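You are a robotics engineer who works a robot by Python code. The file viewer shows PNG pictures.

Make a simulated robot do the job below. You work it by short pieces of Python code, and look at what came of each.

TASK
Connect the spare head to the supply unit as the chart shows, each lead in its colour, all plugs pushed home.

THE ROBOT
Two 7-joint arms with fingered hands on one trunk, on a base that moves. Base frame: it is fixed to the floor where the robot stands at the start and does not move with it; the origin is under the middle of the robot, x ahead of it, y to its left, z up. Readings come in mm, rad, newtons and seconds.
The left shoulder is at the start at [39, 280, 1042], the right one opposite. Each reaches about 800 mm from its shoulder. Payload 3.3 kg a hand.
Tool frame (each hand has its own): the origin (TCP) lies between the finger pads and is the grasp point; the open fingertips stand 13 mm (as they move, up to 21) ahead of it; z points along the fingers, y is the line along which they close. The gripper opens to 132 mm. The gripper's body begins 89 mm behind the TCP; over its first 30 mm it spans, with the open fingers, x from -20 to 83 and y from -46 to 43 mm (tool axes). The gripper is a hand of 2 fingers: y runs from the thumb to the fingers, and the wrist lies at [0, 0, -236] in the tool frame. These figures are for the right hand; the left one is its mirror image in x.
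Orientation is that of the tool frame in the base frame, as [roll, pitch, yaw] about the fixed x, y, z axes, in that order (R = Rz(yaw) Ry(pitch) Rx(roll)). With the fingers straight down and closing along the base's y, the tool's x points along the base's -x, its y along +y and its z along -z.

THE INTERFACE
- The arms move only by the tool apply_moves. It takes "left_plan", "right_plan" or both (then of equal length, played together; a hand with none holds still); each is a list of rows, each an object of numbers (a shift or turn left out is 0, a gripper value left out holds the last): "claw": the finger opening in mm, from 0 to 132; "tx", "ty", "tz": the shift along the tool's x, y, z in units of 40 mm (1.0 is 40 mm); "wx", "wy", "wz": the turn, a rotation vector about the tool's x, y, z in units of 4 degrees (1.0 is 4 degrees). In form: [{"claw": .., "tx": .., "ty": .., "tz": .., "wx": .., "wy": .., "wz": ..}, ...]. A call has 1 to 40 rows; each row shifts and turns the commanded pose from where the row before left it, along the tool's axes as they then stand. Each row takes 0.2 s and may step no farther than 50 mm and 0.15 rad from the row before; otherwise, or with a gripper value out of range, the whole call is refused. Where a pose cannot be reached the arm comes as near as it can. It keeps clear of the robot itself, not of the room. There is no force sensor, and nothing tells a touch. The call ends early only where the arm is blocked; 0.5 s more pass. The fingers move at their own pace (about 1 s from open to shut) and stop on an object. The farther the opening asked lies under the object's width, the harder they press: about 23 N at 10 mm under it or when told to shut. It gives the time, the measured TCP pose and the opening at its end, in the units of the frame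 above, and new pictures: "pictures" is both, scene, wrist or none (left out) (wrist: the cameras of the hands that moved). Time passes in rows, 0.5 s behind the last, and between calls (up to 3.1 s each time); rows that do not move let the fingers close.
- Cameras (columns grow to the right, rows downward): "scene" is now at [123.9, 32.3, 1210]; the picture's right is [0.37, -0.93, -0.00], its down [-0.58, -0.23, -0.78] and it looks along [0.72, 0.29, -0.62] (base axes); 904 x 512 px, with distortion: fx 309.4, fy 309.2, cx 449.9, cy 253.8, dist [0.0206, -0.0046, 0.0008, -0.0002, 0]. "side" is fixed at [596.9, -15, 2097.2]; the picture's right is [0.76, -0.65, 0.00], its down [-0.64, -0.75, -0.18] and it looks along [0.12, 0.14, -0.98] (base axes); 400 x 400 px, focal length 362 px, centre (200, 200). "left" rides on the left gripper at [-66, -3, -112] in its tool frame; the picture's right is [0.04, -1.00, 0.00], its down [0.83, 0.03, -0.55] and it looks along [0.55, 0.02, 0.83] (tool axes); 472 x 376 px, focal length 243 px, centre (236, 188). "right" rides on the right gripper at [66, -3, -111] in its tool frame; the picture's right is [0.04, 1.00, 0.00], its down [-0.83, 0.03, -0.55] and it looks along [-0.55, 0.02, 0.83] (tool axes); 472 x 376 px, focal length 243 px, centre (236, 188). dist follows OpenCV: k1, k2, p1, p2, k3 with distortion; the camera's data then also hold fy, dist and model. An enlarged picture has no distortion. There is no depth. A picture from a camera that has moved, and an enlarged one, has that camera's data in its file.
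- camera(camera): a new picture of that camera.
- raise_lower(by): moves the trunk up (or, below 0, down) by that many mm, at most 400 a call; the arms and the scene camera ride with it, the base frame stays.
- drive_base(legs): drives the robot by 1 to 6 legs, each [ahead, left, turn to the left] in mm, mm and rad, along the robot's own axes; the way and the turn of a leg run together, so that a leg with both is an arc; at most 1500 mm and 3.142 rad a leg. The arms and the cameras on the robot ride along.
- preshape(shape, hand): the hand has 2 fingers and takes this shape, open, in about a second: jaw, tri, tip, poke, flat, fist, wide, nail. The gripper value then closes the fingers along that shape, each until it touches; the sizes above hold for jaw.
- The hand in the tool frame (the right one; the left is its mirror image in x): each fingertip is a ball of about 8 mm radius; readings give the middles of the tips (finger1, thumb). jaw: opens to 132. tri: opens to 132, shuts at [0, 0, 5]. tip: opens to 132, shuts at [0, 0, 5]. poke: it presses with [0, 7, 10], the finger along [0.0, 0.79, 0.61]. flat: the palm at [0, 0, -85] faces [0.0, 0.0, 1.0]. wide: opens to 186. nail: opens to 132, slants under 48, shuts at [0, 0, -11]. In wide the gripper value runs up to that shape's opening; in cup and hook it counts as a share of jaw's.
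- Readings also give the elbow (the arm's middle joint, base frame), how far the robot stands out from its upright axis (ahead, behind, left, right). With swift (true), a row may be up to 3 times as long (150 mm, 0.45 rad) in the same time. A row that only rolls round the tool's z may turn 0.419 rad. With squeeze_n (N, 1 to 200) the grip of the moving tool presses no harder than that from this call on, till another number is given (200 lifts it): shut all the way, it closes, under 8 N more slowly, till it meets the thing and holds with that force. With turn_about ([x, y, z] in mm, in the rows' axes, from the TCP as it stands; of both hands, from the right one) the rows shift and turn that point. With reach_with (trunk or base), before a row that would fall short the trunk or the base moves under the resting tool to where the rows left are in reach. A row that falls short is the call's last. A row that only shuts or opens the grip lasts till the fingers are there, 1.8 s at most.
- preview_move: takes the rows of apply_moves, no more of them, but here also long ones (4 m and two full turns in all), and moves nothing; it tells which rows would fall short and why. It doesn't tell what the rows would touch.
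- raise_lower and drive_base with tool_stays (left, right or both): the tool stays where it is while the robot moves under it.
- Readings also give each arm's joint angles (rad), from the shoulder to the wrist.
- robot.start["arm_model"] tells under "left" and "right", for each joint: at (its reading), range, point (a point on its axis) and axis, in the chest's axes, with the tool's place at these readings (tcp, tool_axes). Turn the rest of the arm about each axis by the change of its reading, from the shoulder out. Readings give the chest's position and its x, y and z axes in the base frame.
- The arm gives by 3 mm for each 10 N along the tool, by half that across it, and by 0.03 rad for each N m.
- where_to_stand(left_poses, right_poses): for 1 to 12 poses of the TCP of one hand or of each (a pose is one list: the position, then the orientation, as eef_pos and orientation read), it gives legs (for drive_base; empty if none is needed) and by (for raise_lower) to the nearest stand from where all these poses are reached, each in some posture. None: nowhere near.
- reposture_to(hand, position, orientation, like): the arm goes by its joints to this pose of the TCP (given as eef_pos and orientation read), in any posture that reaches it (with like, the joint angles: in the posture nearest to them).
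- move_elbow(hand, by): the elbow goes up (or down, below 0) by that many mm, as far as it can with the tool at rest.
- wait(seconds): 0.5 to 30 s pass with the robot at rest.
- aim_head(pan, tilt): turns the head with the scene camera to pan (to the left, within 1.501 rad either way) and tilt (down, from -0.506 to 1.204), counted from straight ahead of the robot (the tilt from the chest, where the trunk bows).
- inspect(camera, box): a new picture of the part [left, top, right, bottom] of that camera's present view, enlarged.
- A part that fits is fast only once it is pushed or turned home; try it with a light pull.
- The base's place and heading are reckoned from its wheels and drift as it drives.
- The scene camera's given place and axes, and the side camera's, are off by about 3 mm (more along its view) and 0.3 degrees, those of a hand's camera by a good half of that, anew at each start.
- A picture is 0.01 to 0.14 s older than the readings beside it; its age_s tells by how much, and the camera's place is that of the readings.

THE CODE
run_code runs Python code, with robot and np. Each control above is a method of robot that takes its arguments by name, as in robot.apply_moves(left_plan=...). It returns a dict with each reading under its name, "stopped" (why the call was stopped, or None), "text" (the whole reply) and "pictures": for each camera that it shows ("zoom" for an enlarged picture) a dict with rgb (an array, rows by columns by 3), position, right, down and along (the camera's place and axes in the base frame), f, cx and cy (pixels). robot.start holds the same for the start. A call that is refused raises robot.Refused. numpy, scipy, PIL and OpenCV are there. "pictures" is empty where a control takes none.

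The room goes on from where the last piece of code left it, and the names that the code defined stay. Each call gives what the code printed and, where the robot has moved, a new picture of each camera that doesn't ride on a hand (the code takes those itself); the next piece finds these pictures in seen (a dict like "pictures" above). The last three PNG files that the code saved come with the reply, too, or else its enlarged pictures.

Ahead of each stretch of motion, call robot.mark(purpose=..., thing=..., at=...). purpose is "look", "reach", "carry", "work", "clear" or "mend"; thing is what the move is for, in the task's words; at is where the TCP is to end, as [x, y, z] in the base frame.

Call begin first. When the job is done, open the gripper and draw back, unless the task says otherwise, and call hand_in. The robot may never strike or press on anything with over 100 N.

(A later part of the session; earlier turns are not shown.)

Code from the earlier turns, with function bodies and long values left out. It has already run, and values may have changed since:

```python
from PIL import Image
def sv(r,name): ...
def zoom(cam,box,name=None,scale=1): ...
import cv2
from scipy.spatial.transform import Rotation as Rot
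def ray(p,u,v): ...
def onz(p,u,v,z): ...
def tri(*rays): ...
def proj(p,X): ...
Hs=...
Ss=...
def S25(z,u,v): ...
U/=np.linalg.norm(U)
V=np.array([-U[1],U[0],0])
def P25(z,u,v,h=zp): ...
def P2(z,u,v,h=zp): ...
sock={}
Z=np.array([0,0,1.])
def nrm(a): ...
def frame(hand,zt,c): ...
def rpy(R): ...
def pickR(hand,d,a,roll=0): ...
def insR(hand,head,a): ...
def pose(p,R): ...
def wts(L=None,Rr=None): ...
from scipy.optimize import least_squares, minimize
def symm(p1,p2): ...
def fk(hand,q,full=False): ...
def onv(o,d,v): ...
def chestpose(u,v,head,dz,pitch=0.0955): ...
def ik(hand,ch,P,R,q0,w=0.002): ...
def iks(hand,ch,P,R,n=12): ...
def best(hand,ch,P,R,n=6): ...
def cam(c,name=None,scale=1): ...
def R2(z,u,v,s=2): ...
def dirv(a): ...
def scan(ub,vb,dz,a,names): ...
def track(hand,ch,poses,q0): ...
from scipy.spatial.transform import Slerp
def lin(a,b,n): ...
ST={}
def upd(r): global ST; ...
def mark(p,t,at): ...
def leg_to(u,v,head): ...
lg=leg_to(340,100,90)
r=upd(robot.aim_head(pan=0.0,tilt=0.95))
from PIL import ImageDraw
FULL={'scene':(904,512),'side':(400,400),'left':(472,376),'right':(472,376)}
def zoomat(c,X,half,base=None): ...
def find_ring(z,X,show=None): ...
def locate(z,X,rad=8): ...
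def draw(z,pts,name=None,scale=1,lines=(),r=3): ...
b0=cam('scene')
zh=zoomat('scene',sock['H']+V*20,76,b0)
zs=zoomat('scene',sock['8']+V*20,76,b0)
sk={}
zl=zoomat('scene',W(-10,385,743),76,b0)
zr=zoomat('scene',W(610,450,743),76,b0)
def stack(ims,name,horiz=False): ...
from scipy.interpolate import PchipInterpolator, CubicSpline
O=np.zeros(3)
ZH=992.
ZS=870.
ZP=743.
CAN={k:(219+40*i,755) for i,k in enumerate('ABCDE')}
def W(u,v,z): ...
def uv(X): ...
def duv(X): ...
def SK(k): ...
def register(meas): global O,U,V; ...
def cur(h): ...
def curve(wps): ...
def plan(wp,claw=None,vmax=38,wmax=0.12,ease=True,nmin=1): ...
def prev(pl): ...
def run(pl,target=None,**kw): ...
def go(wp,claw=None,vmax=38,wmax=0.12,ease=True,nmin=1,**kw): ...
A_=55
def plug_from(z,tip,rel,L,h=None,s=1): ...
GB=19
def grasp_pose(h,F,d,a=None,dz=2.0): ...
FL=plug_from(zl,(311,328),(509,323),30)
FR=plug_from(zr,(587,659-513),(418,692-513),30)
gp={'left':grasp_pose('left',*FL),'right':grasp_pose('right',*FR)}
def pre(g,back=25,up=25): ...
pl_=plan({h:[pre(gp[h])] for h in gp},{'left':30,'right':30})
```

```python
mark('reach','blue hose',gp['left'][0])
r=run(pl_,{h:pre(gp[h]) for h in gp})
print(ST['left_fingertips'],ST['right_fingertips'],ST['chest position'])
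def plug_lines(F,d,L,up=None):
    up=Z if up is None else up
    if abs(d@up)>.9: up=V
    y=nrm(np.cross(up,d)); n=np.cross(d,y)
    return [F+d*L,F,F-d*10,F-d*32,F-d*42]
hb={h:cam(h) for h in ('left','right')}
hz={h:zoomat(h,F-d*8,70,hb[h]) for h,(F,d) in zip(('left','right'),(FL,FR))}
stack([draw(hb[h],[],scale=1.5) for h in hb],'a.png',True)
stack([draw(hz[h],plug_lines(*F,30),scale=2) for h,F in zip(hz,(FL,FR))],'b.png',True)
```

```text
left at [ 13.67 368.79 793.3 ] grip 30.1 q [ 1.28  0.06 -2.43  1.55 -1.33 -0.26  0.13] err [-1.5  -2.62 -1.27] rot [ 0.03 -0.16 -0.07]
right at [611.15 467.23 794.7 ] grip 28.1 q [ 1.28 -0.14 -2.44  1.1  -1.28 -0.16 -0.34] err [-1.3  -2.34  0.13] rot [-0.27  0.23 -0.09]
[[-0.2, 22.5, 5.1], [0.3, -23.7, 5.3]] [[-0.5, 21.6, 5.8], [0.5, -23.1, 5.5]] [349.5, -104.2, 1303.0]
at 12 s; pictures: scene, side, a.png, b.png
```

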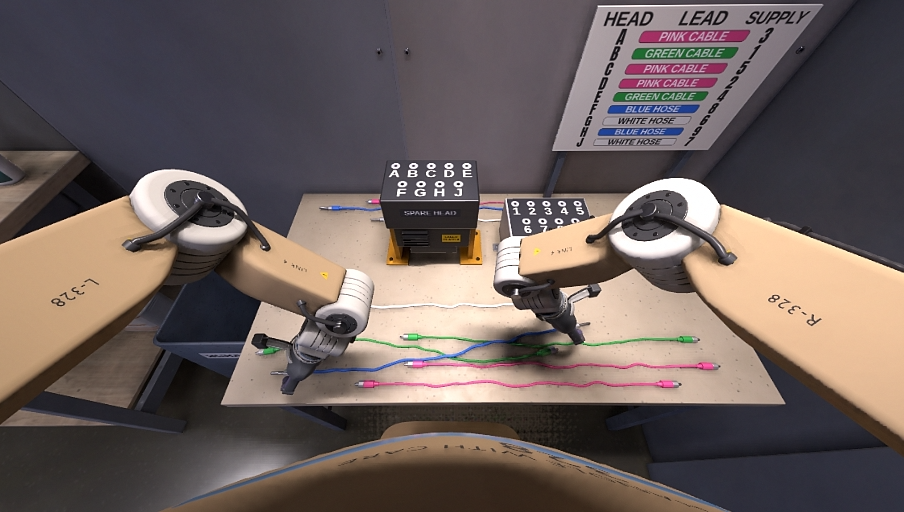

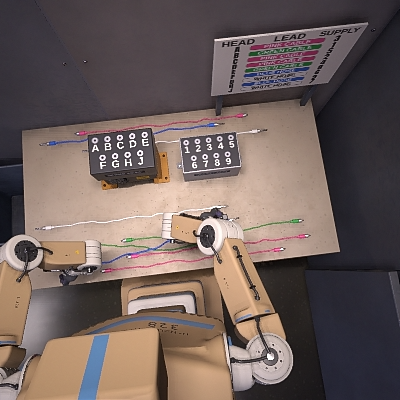

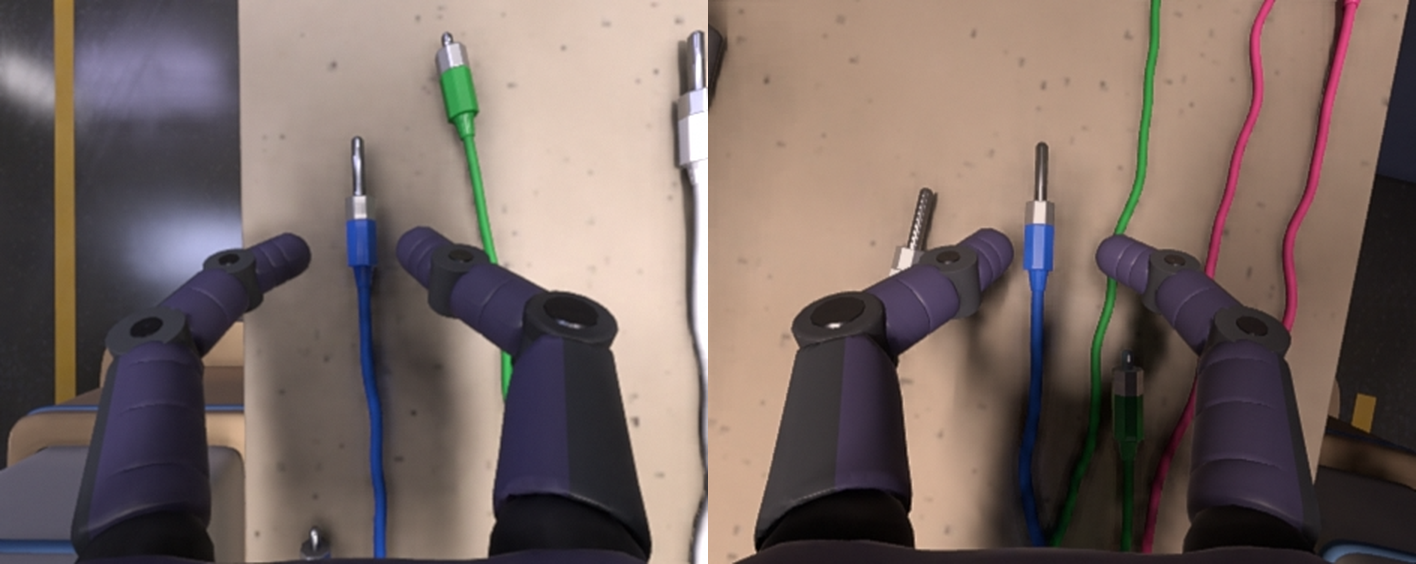

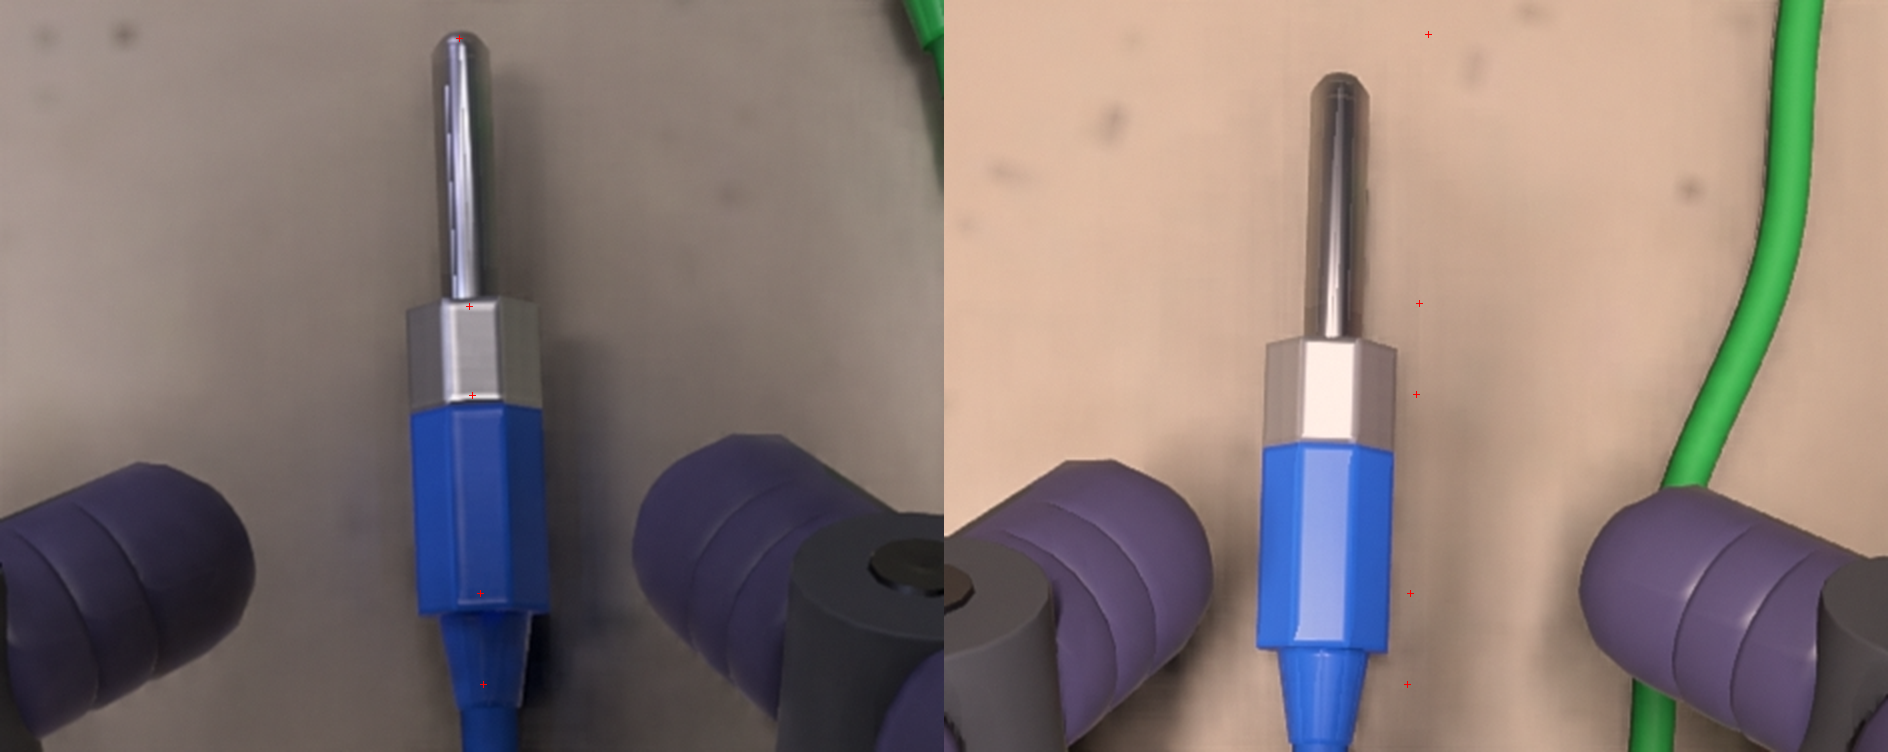

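```python
def tips(h):
    P,R=cur(h); return [P+R@np.array(t) for t in ST[h+'_fingertips']]
def circ(z,X,r):
    a=nrm(X-z['position']); e1=nrm(np.cross(a,z['right'])); e2=np.cross(a,e1)
    return [X+r*(e1*np.cos(t)+e2*np.sin(t)) for t in np.linspace(0,2*np.pi,25)]
for h in hb:
    P,R=cur(h); print(h,R.T@(hb[h]['position']-P),R.T@hb[h]['right'],R.T@hb[h]['along'])
stack([draw(hz[h],tips(h),scale=2,lines=[circ(hz[h],t,8) for t in tips(h)]) for h in hz],'a.png',True)
b0=cam('scene')
zl2=zoomat('scene',cur('left')[0],76,b0); zr2=zoomat('scene',cur('right')[0],76,b0)
stack([draw(z,tips(h)+plug_lines(*F,30),lines=[circ(z,t,8) for t in tips(h)],scale=1.5) for z,h,F in ((zl2,'left',FL),(zr2,'right',FR))],'b.png')
```

```text
left [ -64.87   -2.14 -112.75] [ 0.04 -1.   -0.  ] [0.55 0.02 0.83]
right [  64.78   -3.86 -110.74] [ 0.04  1.   -0.  ] [-0.55  0.02  0.83]
at 12 s; pictures: a.png, b.png
```

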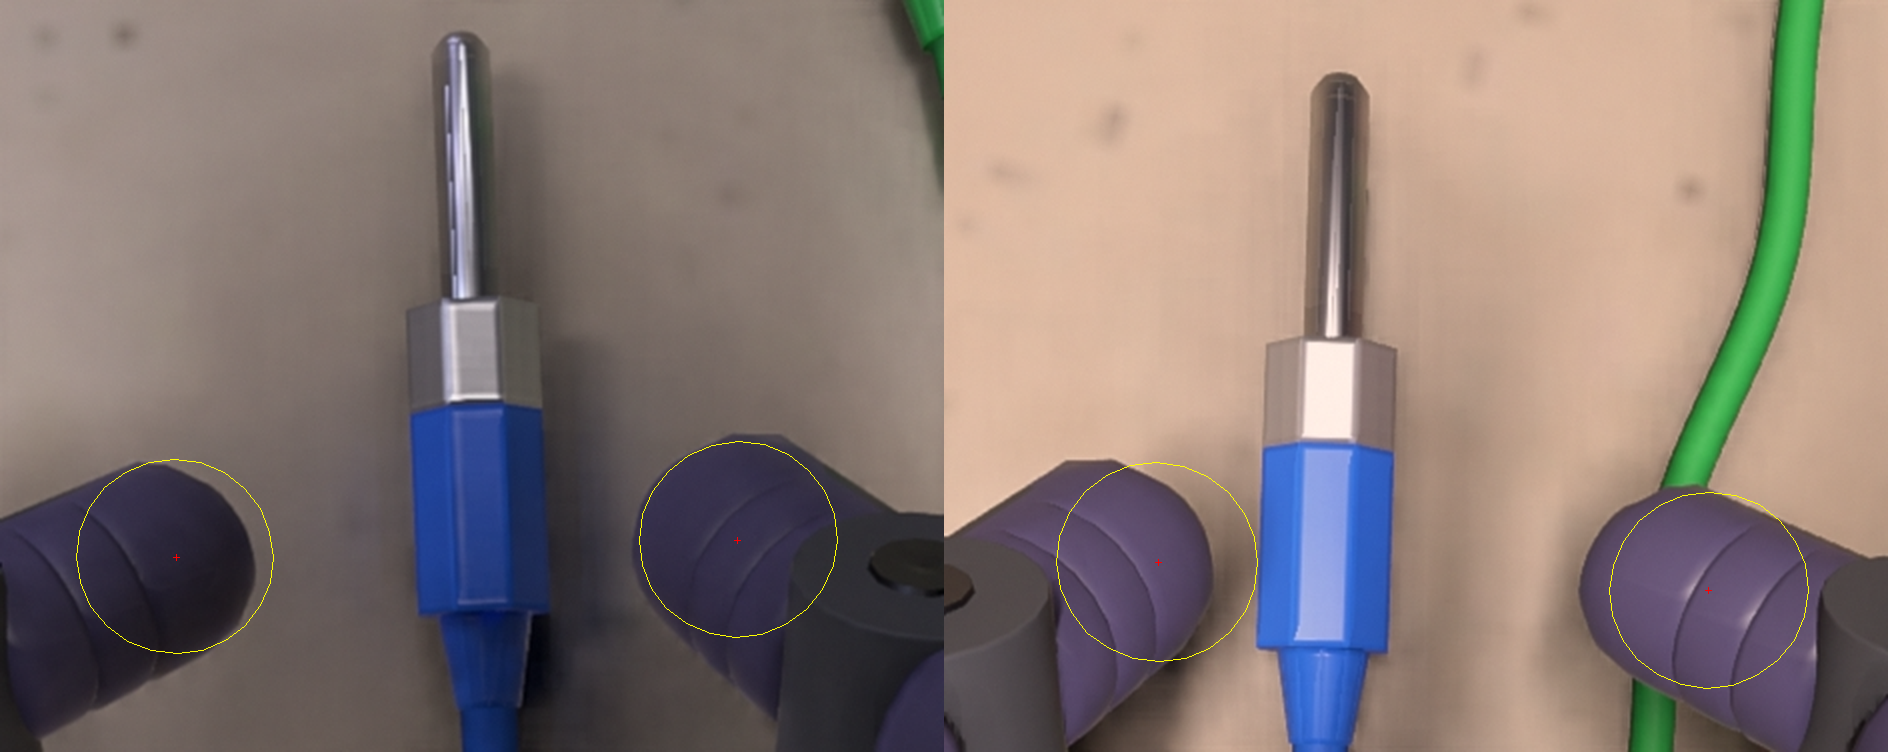

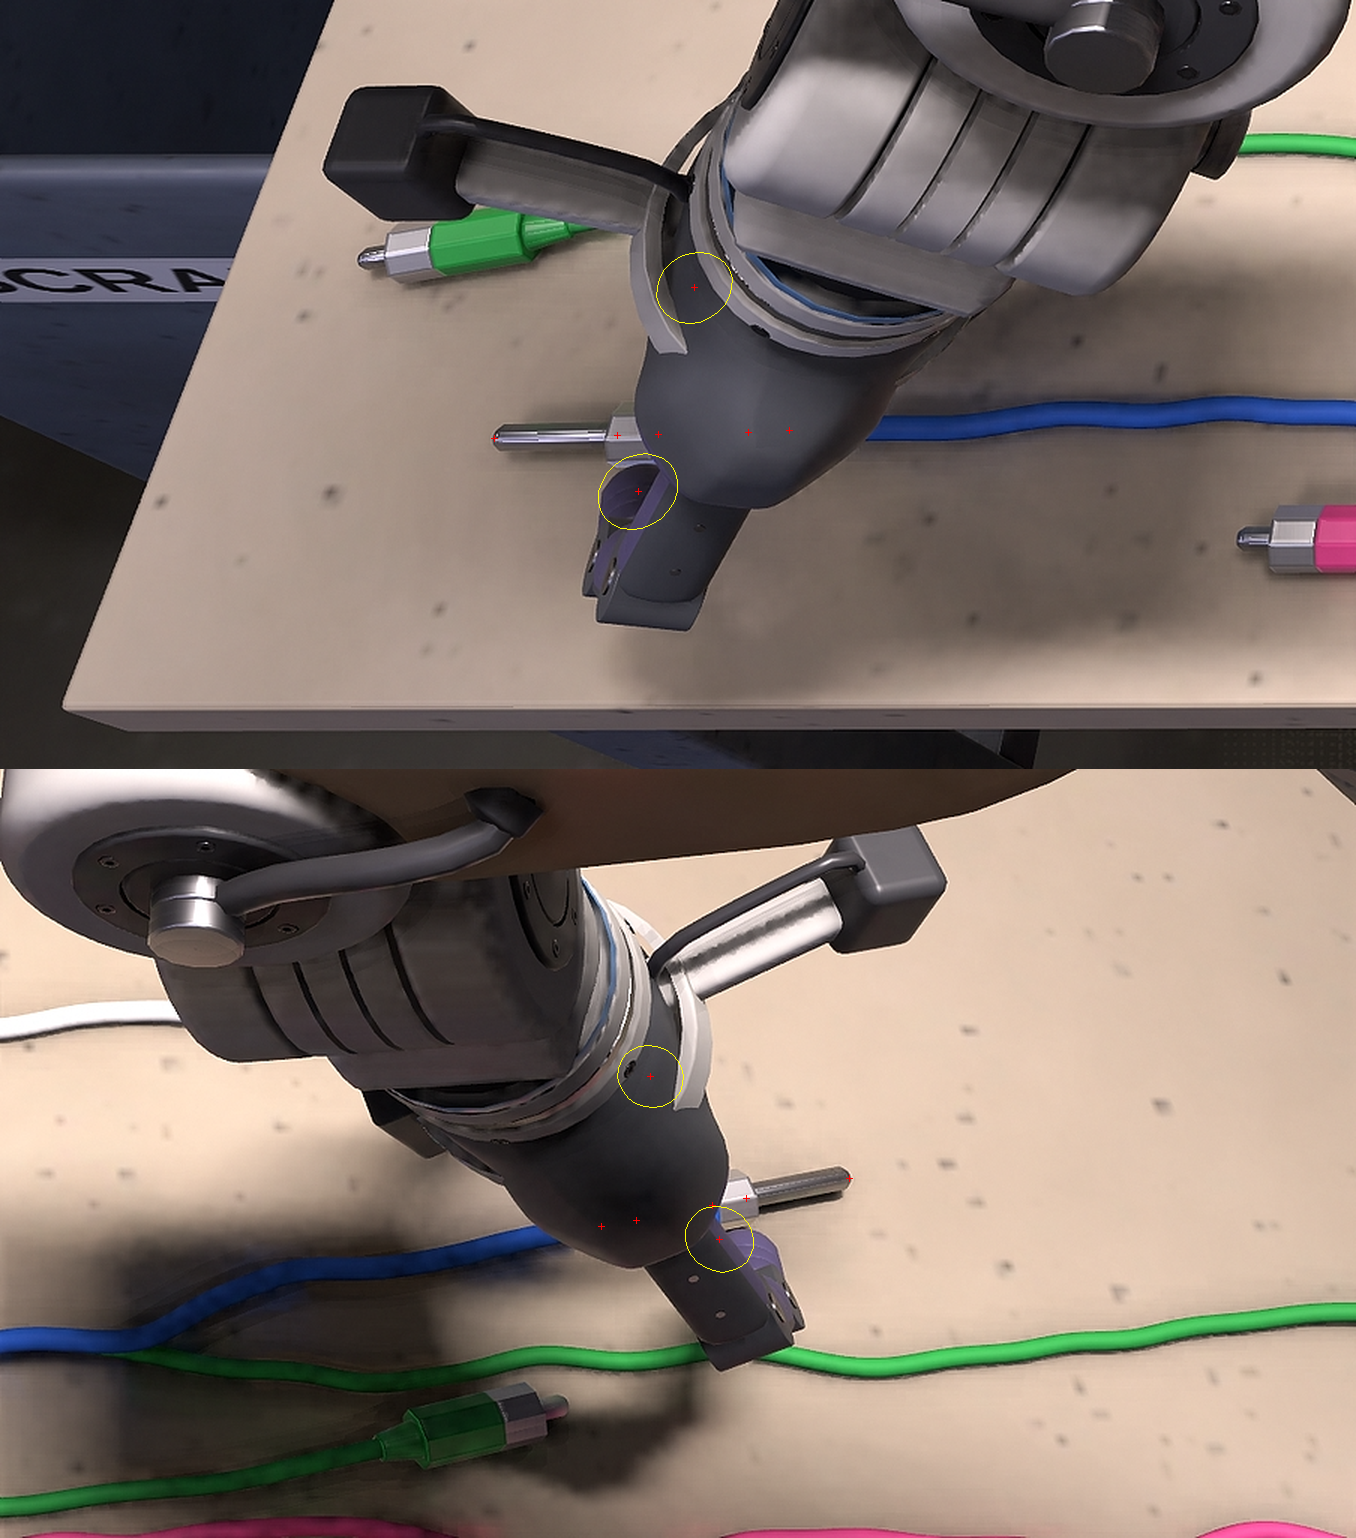

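```python
MOUNT={}
for h in hb:
    P,R=cur(h); MOUNT[h]=[None,R.T@np.column_stack([hb[h]['right'],hb[h]['down'],hb[h]['along']])]
MOUNT['left'][0]=np.array([-65.4,-3.1,-112.2]); MOUNT['right'][0]=np.array([65.4,-0.9,-110.9])
def fix(h,z,pose_=None):
    P,R=cur(h) if pose_ is None else pose_; z=dict(z); z['raw']=(z['position'],np.column_stack([z['right'],z['down'],z['along']]))
    z['position']=P+R@MOUNT[h][0]; M=R@MOUNT[h][1]; z['right'],z['down'],z['along']=M.T; return z
hz={h:fix(h,hz[h]) for h in hz}
def px(u,v,s=2): return ((u+.5)/s-.5,(v+.5)/s-.5)
def seg_fit(z,a,b,L):
    f=lambda h:np.linalg.norm(onz(z,*a,h[0])-onz(z,*b,h[0]))-L
    h=least_squares(f,[743.]).x[0]; return h,uv(onz(z,*a,h)),uv(onz(z,*b,h))
print('left',seg_fit(hz['left'],px(460,31),px(483,609),62))
print('right',seg_fit(hz['right'],px(1340-944,72),px(1322-944,647),62))
zz=zoom('side',[25,195,92,262],'a.png',2.5)
zy=zoom('side',[20,115,87,182],'b.png',2.5)
hb2=fix('left',hb['left']); 
for hh in (740,743,746):
    pts=[onz(hb2,*px(a,b,1.5),hh) for a,b in [(358,136),(446,32),(696,30)]]
    print(hh,[uv(p) for p in pts],np.linalg.norm(pts[0]-pts[2]),np.linalg.norm(pts[1]-pts[2]))
```

```text
left (np.float64(749.7760537841845), array([-49.63, 371.02, 749.78]), array([ 12.35, 372.53, 749.78]))
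right (np.float64(748.0399195989482), array([670.33, 487.33, 748.04]), array([609.47, 475.51, 748.04]))
740 [array([-53.84, 371.24, 740.  ]), array([-105.93,  416.63,  740.  ]), array([-103.21,  540.85,  740.  ])] 176.64756440658343 124.25120193949196
743 [array([-52.56, 371.25, 743.  ]), array([-103.79,  415.89,  743.  ]), array([-101.13,  538.08,  743.  ])] 173.7477826642429 122.21153969983202
746 [array([-51.28, 371.27, 746.  ]), array([-101.66,  415.16,  746.  ]), array([-99.04, 535.31, 746.  ])] 170.8480009219023 120.17187746017203
at 12 s; pictures: a.png, b.png
```

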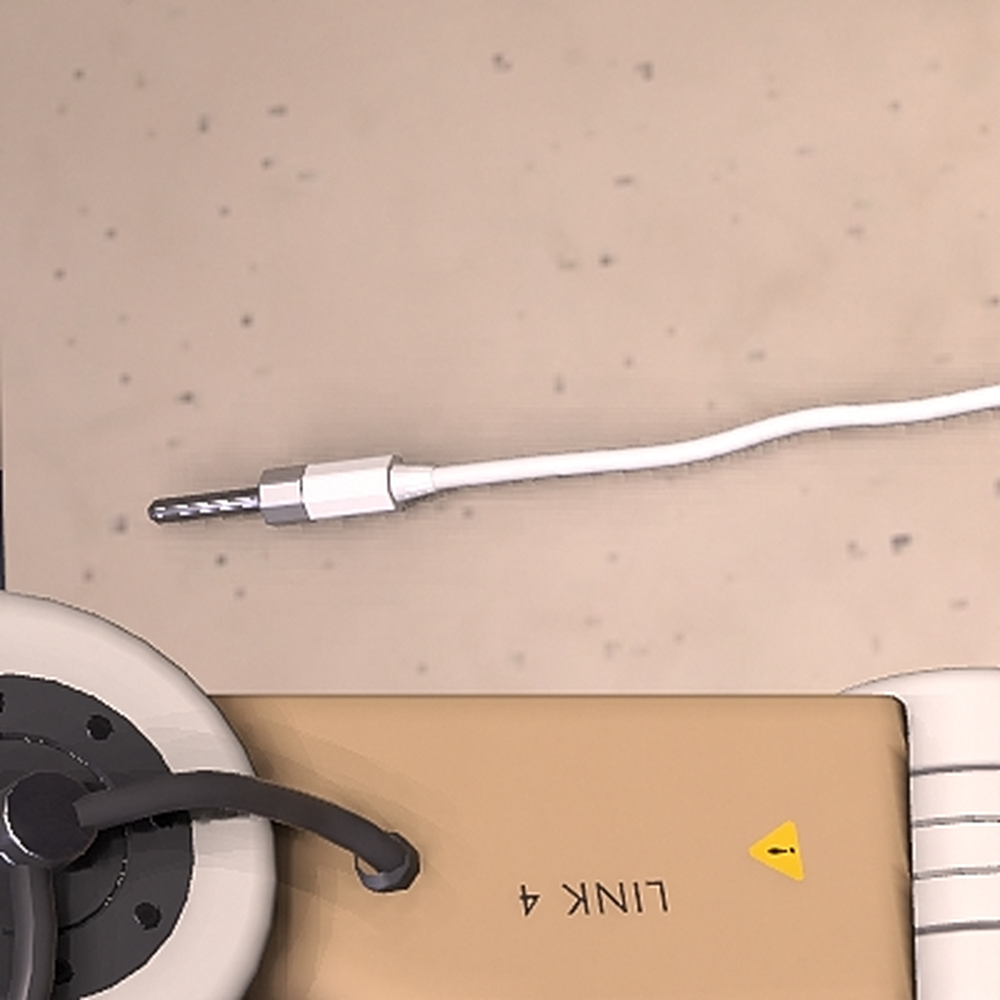

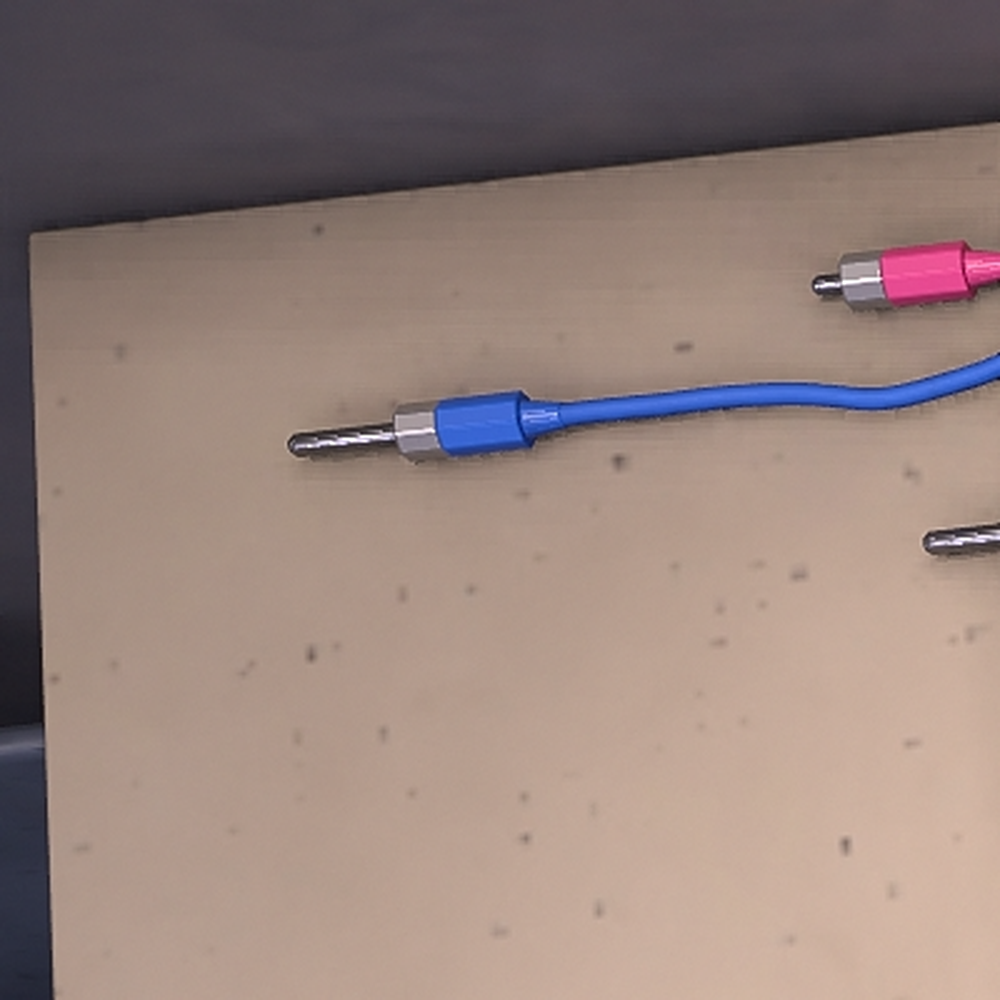

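```python
BODY=32.5
def plug_hand(z,tip,back,L,h=None,s=2):
    a,b=px(*tip,s),px(*back,s)
    hh,_,_=seg_fit(z,a,b,L+BODY)
    if h is None: h=hh
    t=onz(z,*a,h); k=onz(z,*b,h); d=nrm(t-k)
    print('h by scale %.1f used %.1f ang %.1f tip'%(hh,h,np.degrees(np.arctan2(d@V,d@U))),uv(t))
    return (t+k)/2+d*((L+BODY)/2-L),d
FL=plug_hand(hz['left'],(460,31),(483,609),30); FR=plug_hand(hz['right'],(1340-944,72),(1322-944,647),30)
PF={'left':FL,'right':FR}
def grasp_pose(h,F,d,a=None,dz=1.5):
    R=pickR(h,d,A_ if a is None else a); return F-d*GB+Z*dz-R@np.array([0,-0.5,5.]),R
gp={h:grasp_pose(h,*PF[h]) for h in PF}
mark('reach','blue hose',gp['left'][0])
r=go({h:[(gp[h][0]+Z*14,gp[h][1]),gp[h]] for h in gp},vmax=16)
hb={h:cam(h) for h in PF}
hz={h:fix(h,zoomat(h,PF[h][0]-PF[h][1]*6,90,hb[h])) for h in PF}
stack([draw(hz[h],plug_lines(*PF[h],30),scale=2,lines=[circ(hz[h],t,8) for t in tips(h)]) for h in hz],'b.png',True)
```

```text
h by scale 748.4 used 748.4 ang -178.6 tip [-50.23 371.01 748.38]
h by scale 746.6 used 746.6 ang 11.0 tip [670.88 487.5  746.63]
left at [  3.08 373.12 754.6 ] grip 30.1 q [ 1.16  0.06 -2.43  1.33 -1.27 -0.29 -0.02] err [1.45 1.35 0.62] rot [-0.07 -0.17  0.44]
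right at [621.6  478.72 756.1 ] grip 28.7 q [ 1.08 -0.15 -2.35  0.72 -1.25 -0.26 -0.61] err [1.54 1.6  3.88] rot [ 0.15 -0.39  0.12]
at 14 s; pictures: scene, side, b.png
```

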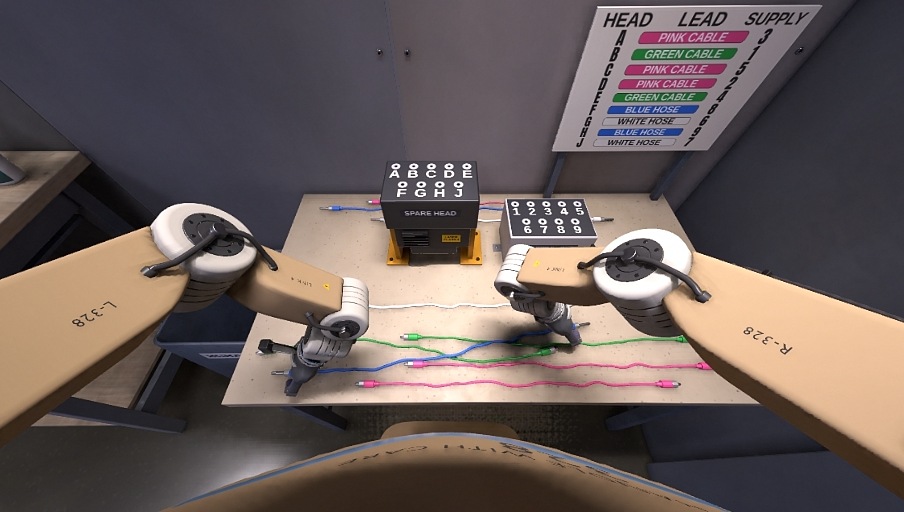

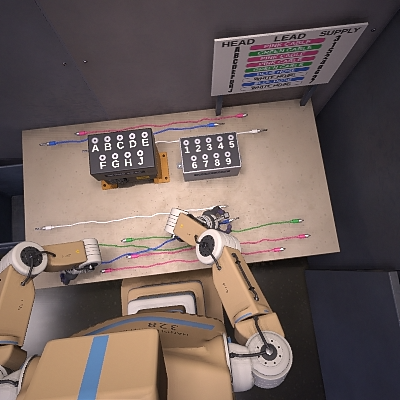

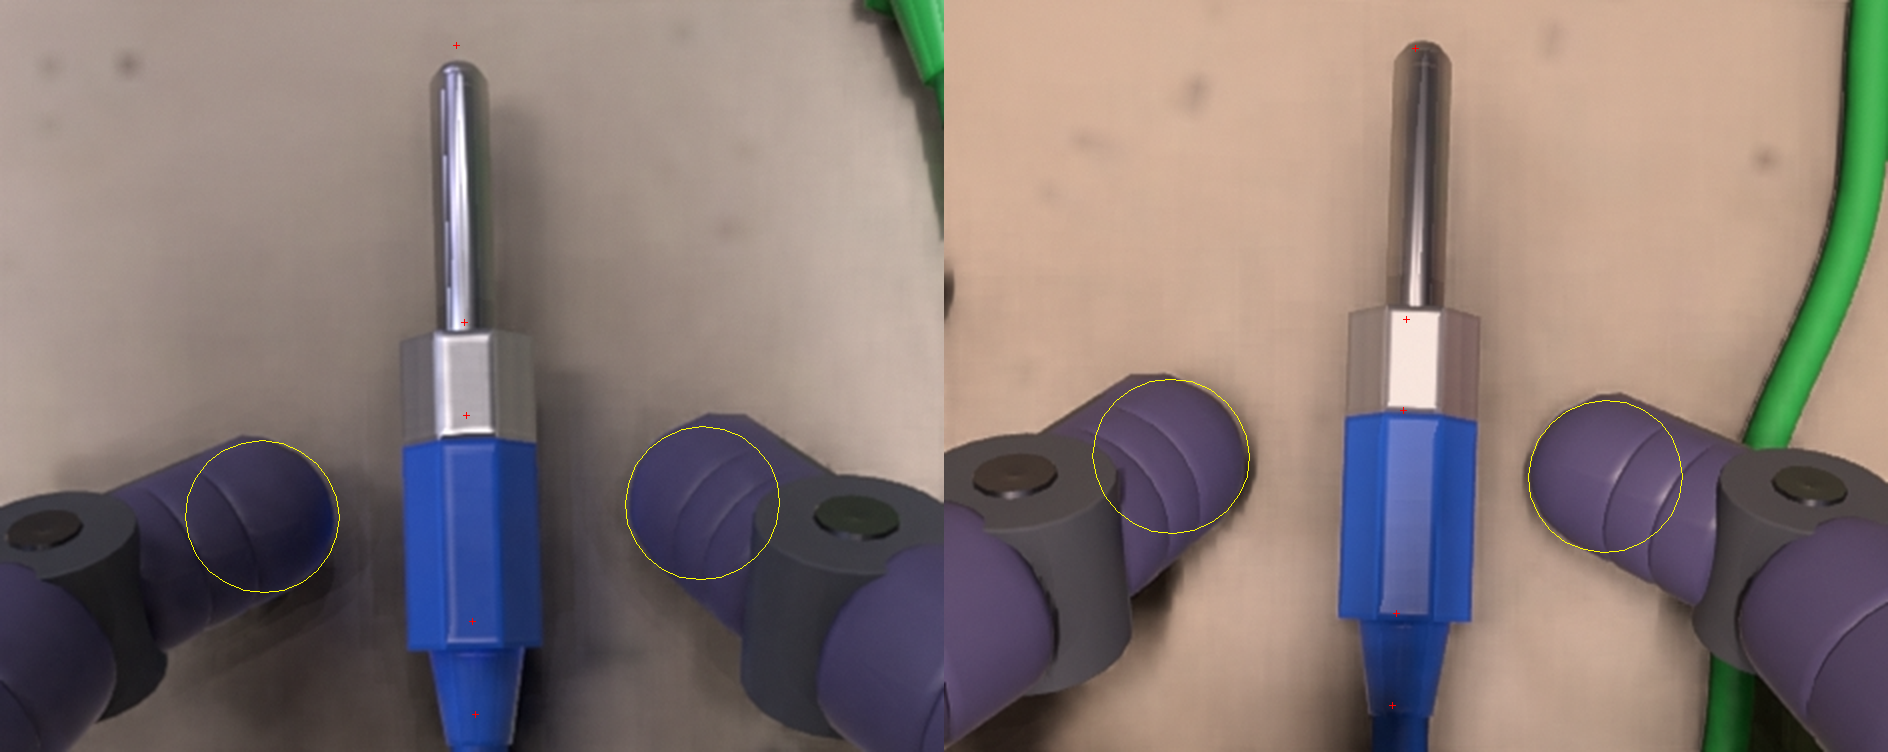

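```python
PF['left']=plug_hand(hz['left'],(459,60),(474,646),30); PF['right']=plug_hand(hz['right'],(1423-944,40),(1405-944,617),30)
def rel(h,F,d):
    P,R=cur(h); c=P+R@np.array([0,-.5,5]); y=R[:,1]; n=np.cross(d,y); n*=np.sign(n@(-R[:,2]))
    print(h,'balls: behind face %.1f, side %.1f, above axis %.1f'%((F-c)@d,(c-F)@y,(c-F)@n))
for h in PF: rel(h,*PF[h]); print(uv(hb[h]['position']),uv(hz[h]['position']))
print(ST['chest position'],ST['left_fingertips'],ST['right_fingertips'])
```

```text
h by scale 749.6 used 749.6 ang -178.7 tip [-48.07 371.31 749.6 ]
h by scale 748.4 used 748.4 ang 11.2 tip [671.18 486.79 748.39]
left balls: behind face 18.3, side -1.0, above axis 0.9
[ 14.24 376.52 884.3 ] [ 13.38 376.73 884.05]
right balls: behind face 17.3, side -2.2, above axis 3.6
[610.83 478.73 883.5 ] [610.71 477.33 884.38]
[347.2, -103.9, 1303.4] [[-0.2, 22.5, 5.1], [0.3, -23.7, 5.3]] [[-0.3, 22.2, 5.8], [0.5, -23.1, 5.5]]
at 14 s; pictures: none, as the robot has not moved
```

```python
def wrow(h,dw,rot=None,claw=None):
    P,R=cur(h); d=R.T@dw/40; row=dict(tx=float(d[0]),ty=float(d[1]),tz=float(d[2]))
    if rot is not None:
        w=R.T@np.array(rot)/4; row.update(wx=float(w[0]),wy=float(w[1]),wz=float(w[2]))
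    if claw is not None: row['claw']=float(claw)
    return row
RL=cur('left')[1]; RR=cur('right')[1]
pl_={'left_plan':[wrow('left',RL[:,1]*0.8),{'claw':0},{}],'right_plan':[wrow('right',RR[:,1]*2.0-Z*2.3-PF['right'][1]*1.2),{'claw':0},{}]}
r=run(pl_)
print(ST['left_fingertips'],ST['right_fingertips'])
def handshots(hs=('left','right'),half=90,off=8):
    out={}
    for h in hs:
        P,R=cur(h); c=R[:,0]*(1 if h=='right' else -1)
        b=cam(h); out[h]=fix(h,zoomat(h,P+R[:,2]*5+(c*.82+R[:,2]*.57)*off,half,b))
    return out
hz=handshots(off=13)
stack([draw(hz[h],[],scale=2,lines=[circ(hz[h],t,8) for t in tips(h)]) for h in hz],'b.png',True)
```

```text
left at [  2.98 372.71 754.3 ] grip 10.7 q [ 1.16  0.07 -2.43  1.34 -1.27 -0.29 -0.02]
right at [620.7  477.71 754.3 ] grip 10.7 q [ 1.08 -0.15 -2.35  0.72 -1.25 -0.27 -0.6 ]
[[0.2, 13.1, 4.6], [-0.7, -11.1, 3.7]] [[-0.4, 9.6, 4.1], [-0.6, -14.0, 4.0]]
at 16 s; pictures: scene, side, b.png
```

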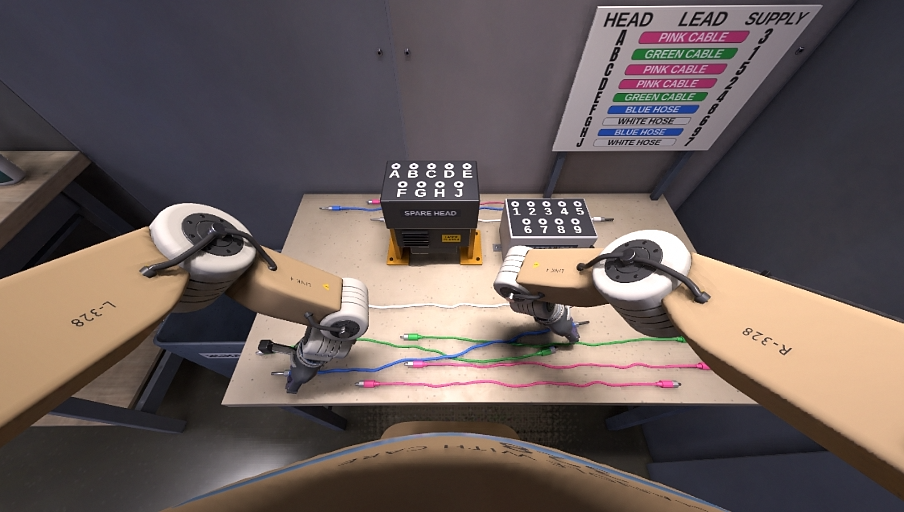

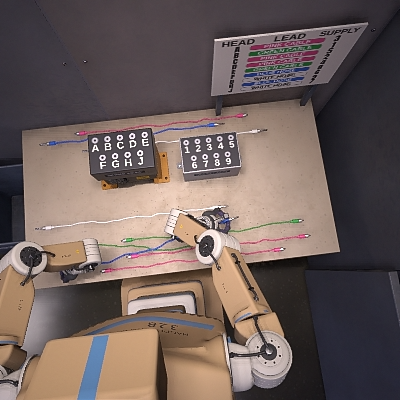

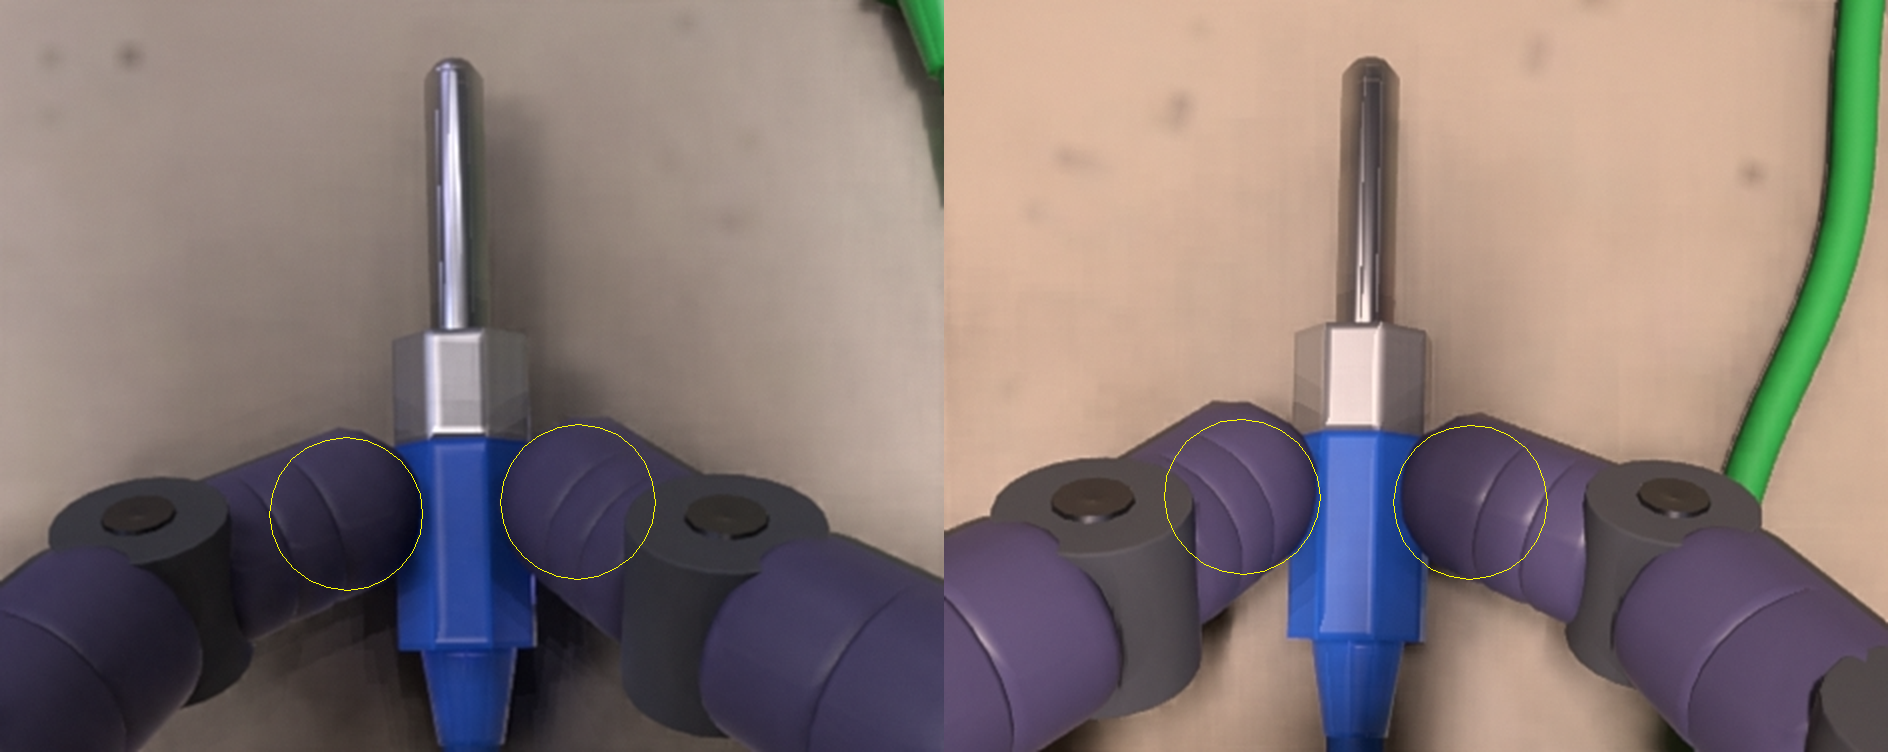

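```python
PF['left']=plug_hand(hz['left'],(453,57),(467,645),30); PF['right']=plug_hand(hz['right'],(1369-944,56),(1357-944,637),30)
IH={}
def set_inhand(h,F,d):
    P,R=cur(h); IH[h]=(R.T@(F-P),R.T@d); print(h,'in hand',IH[h][0],np.round(IH[h][1],3).tolist())
for h in PF: rel(h,*PF[h]); set_inhand(h,*PF[h])
def ins_pose(h,X,head,L,gap):
    """tool pose that puts the held plug upright with its tip gap mm over X"""
    R0=insR(h,head,A_); d=R0@IH[h][1]; ax=np.cross(d,-Z); s=np.linalg.norm(ax)
    R=(Rot.from_rotvec(ax/s*np.arcsin(min(1,s))).as_matrix() if s>1e-9 else np.eye(3))@R0
    return X+Z*(L+gap)-R@IH[h][0],R
ZH=995.; ZS=873.
def mixR(a,b,t): return Slerp([0,1],Rot.from_matrix([a,b]))(t).as_matrix()
def carry_wps(h,end,lift=70):
    P,R=cur(h)
    return [(P+Z*lift,mixR(R,end[1],.06)),end]
e={'left':ins_pose('left',SK('H')-V*85-U*25,65,30,35),'right':ins_pose('right',SK('9')-V*85,115,30,35)}
pl_=plan({h:carry_wps(h,e[h]) for h in e}); prev(pl_)
```

```text
h by scale 749.8 used 749.8 ang -178.9 tip [-47.74 370.89 749.79]
h by scale 747.6 used 747.6 ang 11.6 tip [669.54 489.72 747.64]
left balls: behind face 17.9, side -1.1, above axis 0.4
left in hand [-14.44   0.59  15.57] [-0.82, -0.012, 0.572]
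right balls: behind face 17.3, side 1.6, above axis 2.6
right in hand [12.55 -2.11 17.23] [0.813, -0.012, 0.583]
rows 20 | every row is in reach
left fingertips at the last pose, as now bent (base frame): [[580.0, 338.0, 1079.0], [566.0, 357.0, 1080.0]]
right fingertips at the last pose, as now bent (base frame): [[867.0, 164.0, 951.0], [891.0, 162.0, 950.0]]
at 16 s; pictures: scene, side
```

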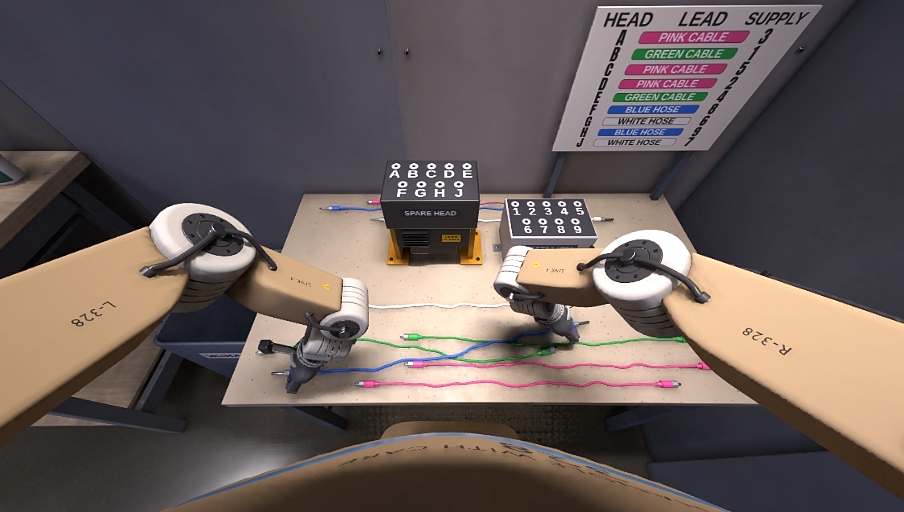

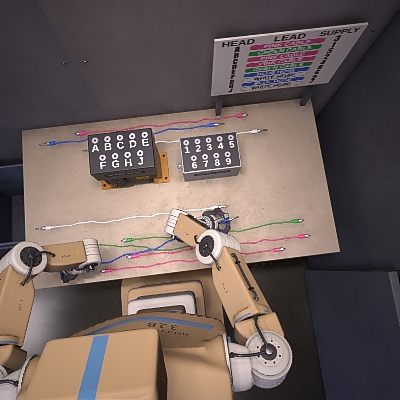

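```python
def carry_wps(h,end,lift=70,inw=15):
    P,R=cur(h)
    return [(P+Z*lift+U*inw*(1 if h=='left' else -1),mixR(R,end[1],.06)),end]
mark('carry','blue hose',ins_pose('left',SK('H'),65,30,-30)[0])
r=go({h:carry_wps(h,e[h]) for h in e})
hb={h:fix(h,cam(h)) for h in e}
def held(h):
    P,R=cur(h); return P+R@IH[h][0],R@IH[h][1]
stack([draw(hb[h],plug_lines(*held(h),30)+[SK(k) for k in (Hs if h=='left' else Ss)],scale=2) for h in hb],'a.png',True)
zs_=zoom('scene',[330,90,690,294],'b.png',1.5)
```

```text
left at [ 293.35  604.07 1081.4 ] grip 0.2 q [ 1.67  0.38 -1.8   1.97 -0.83 -0.84  0.92] err [ 2.02 -2.19  0.65] rot [0.01 0.27 0.08]
right at [652.67 603.39 950.9 ] grip 0.1 q [ 1.13  1.15 -1.74  1.81 -0.04 -0.28 -0.15] err [ 1.94 -0.36 -7.36] rot [-0.56  0.5   0.08]
at 21 s; pictures: scene, side, a.png, b.png
```

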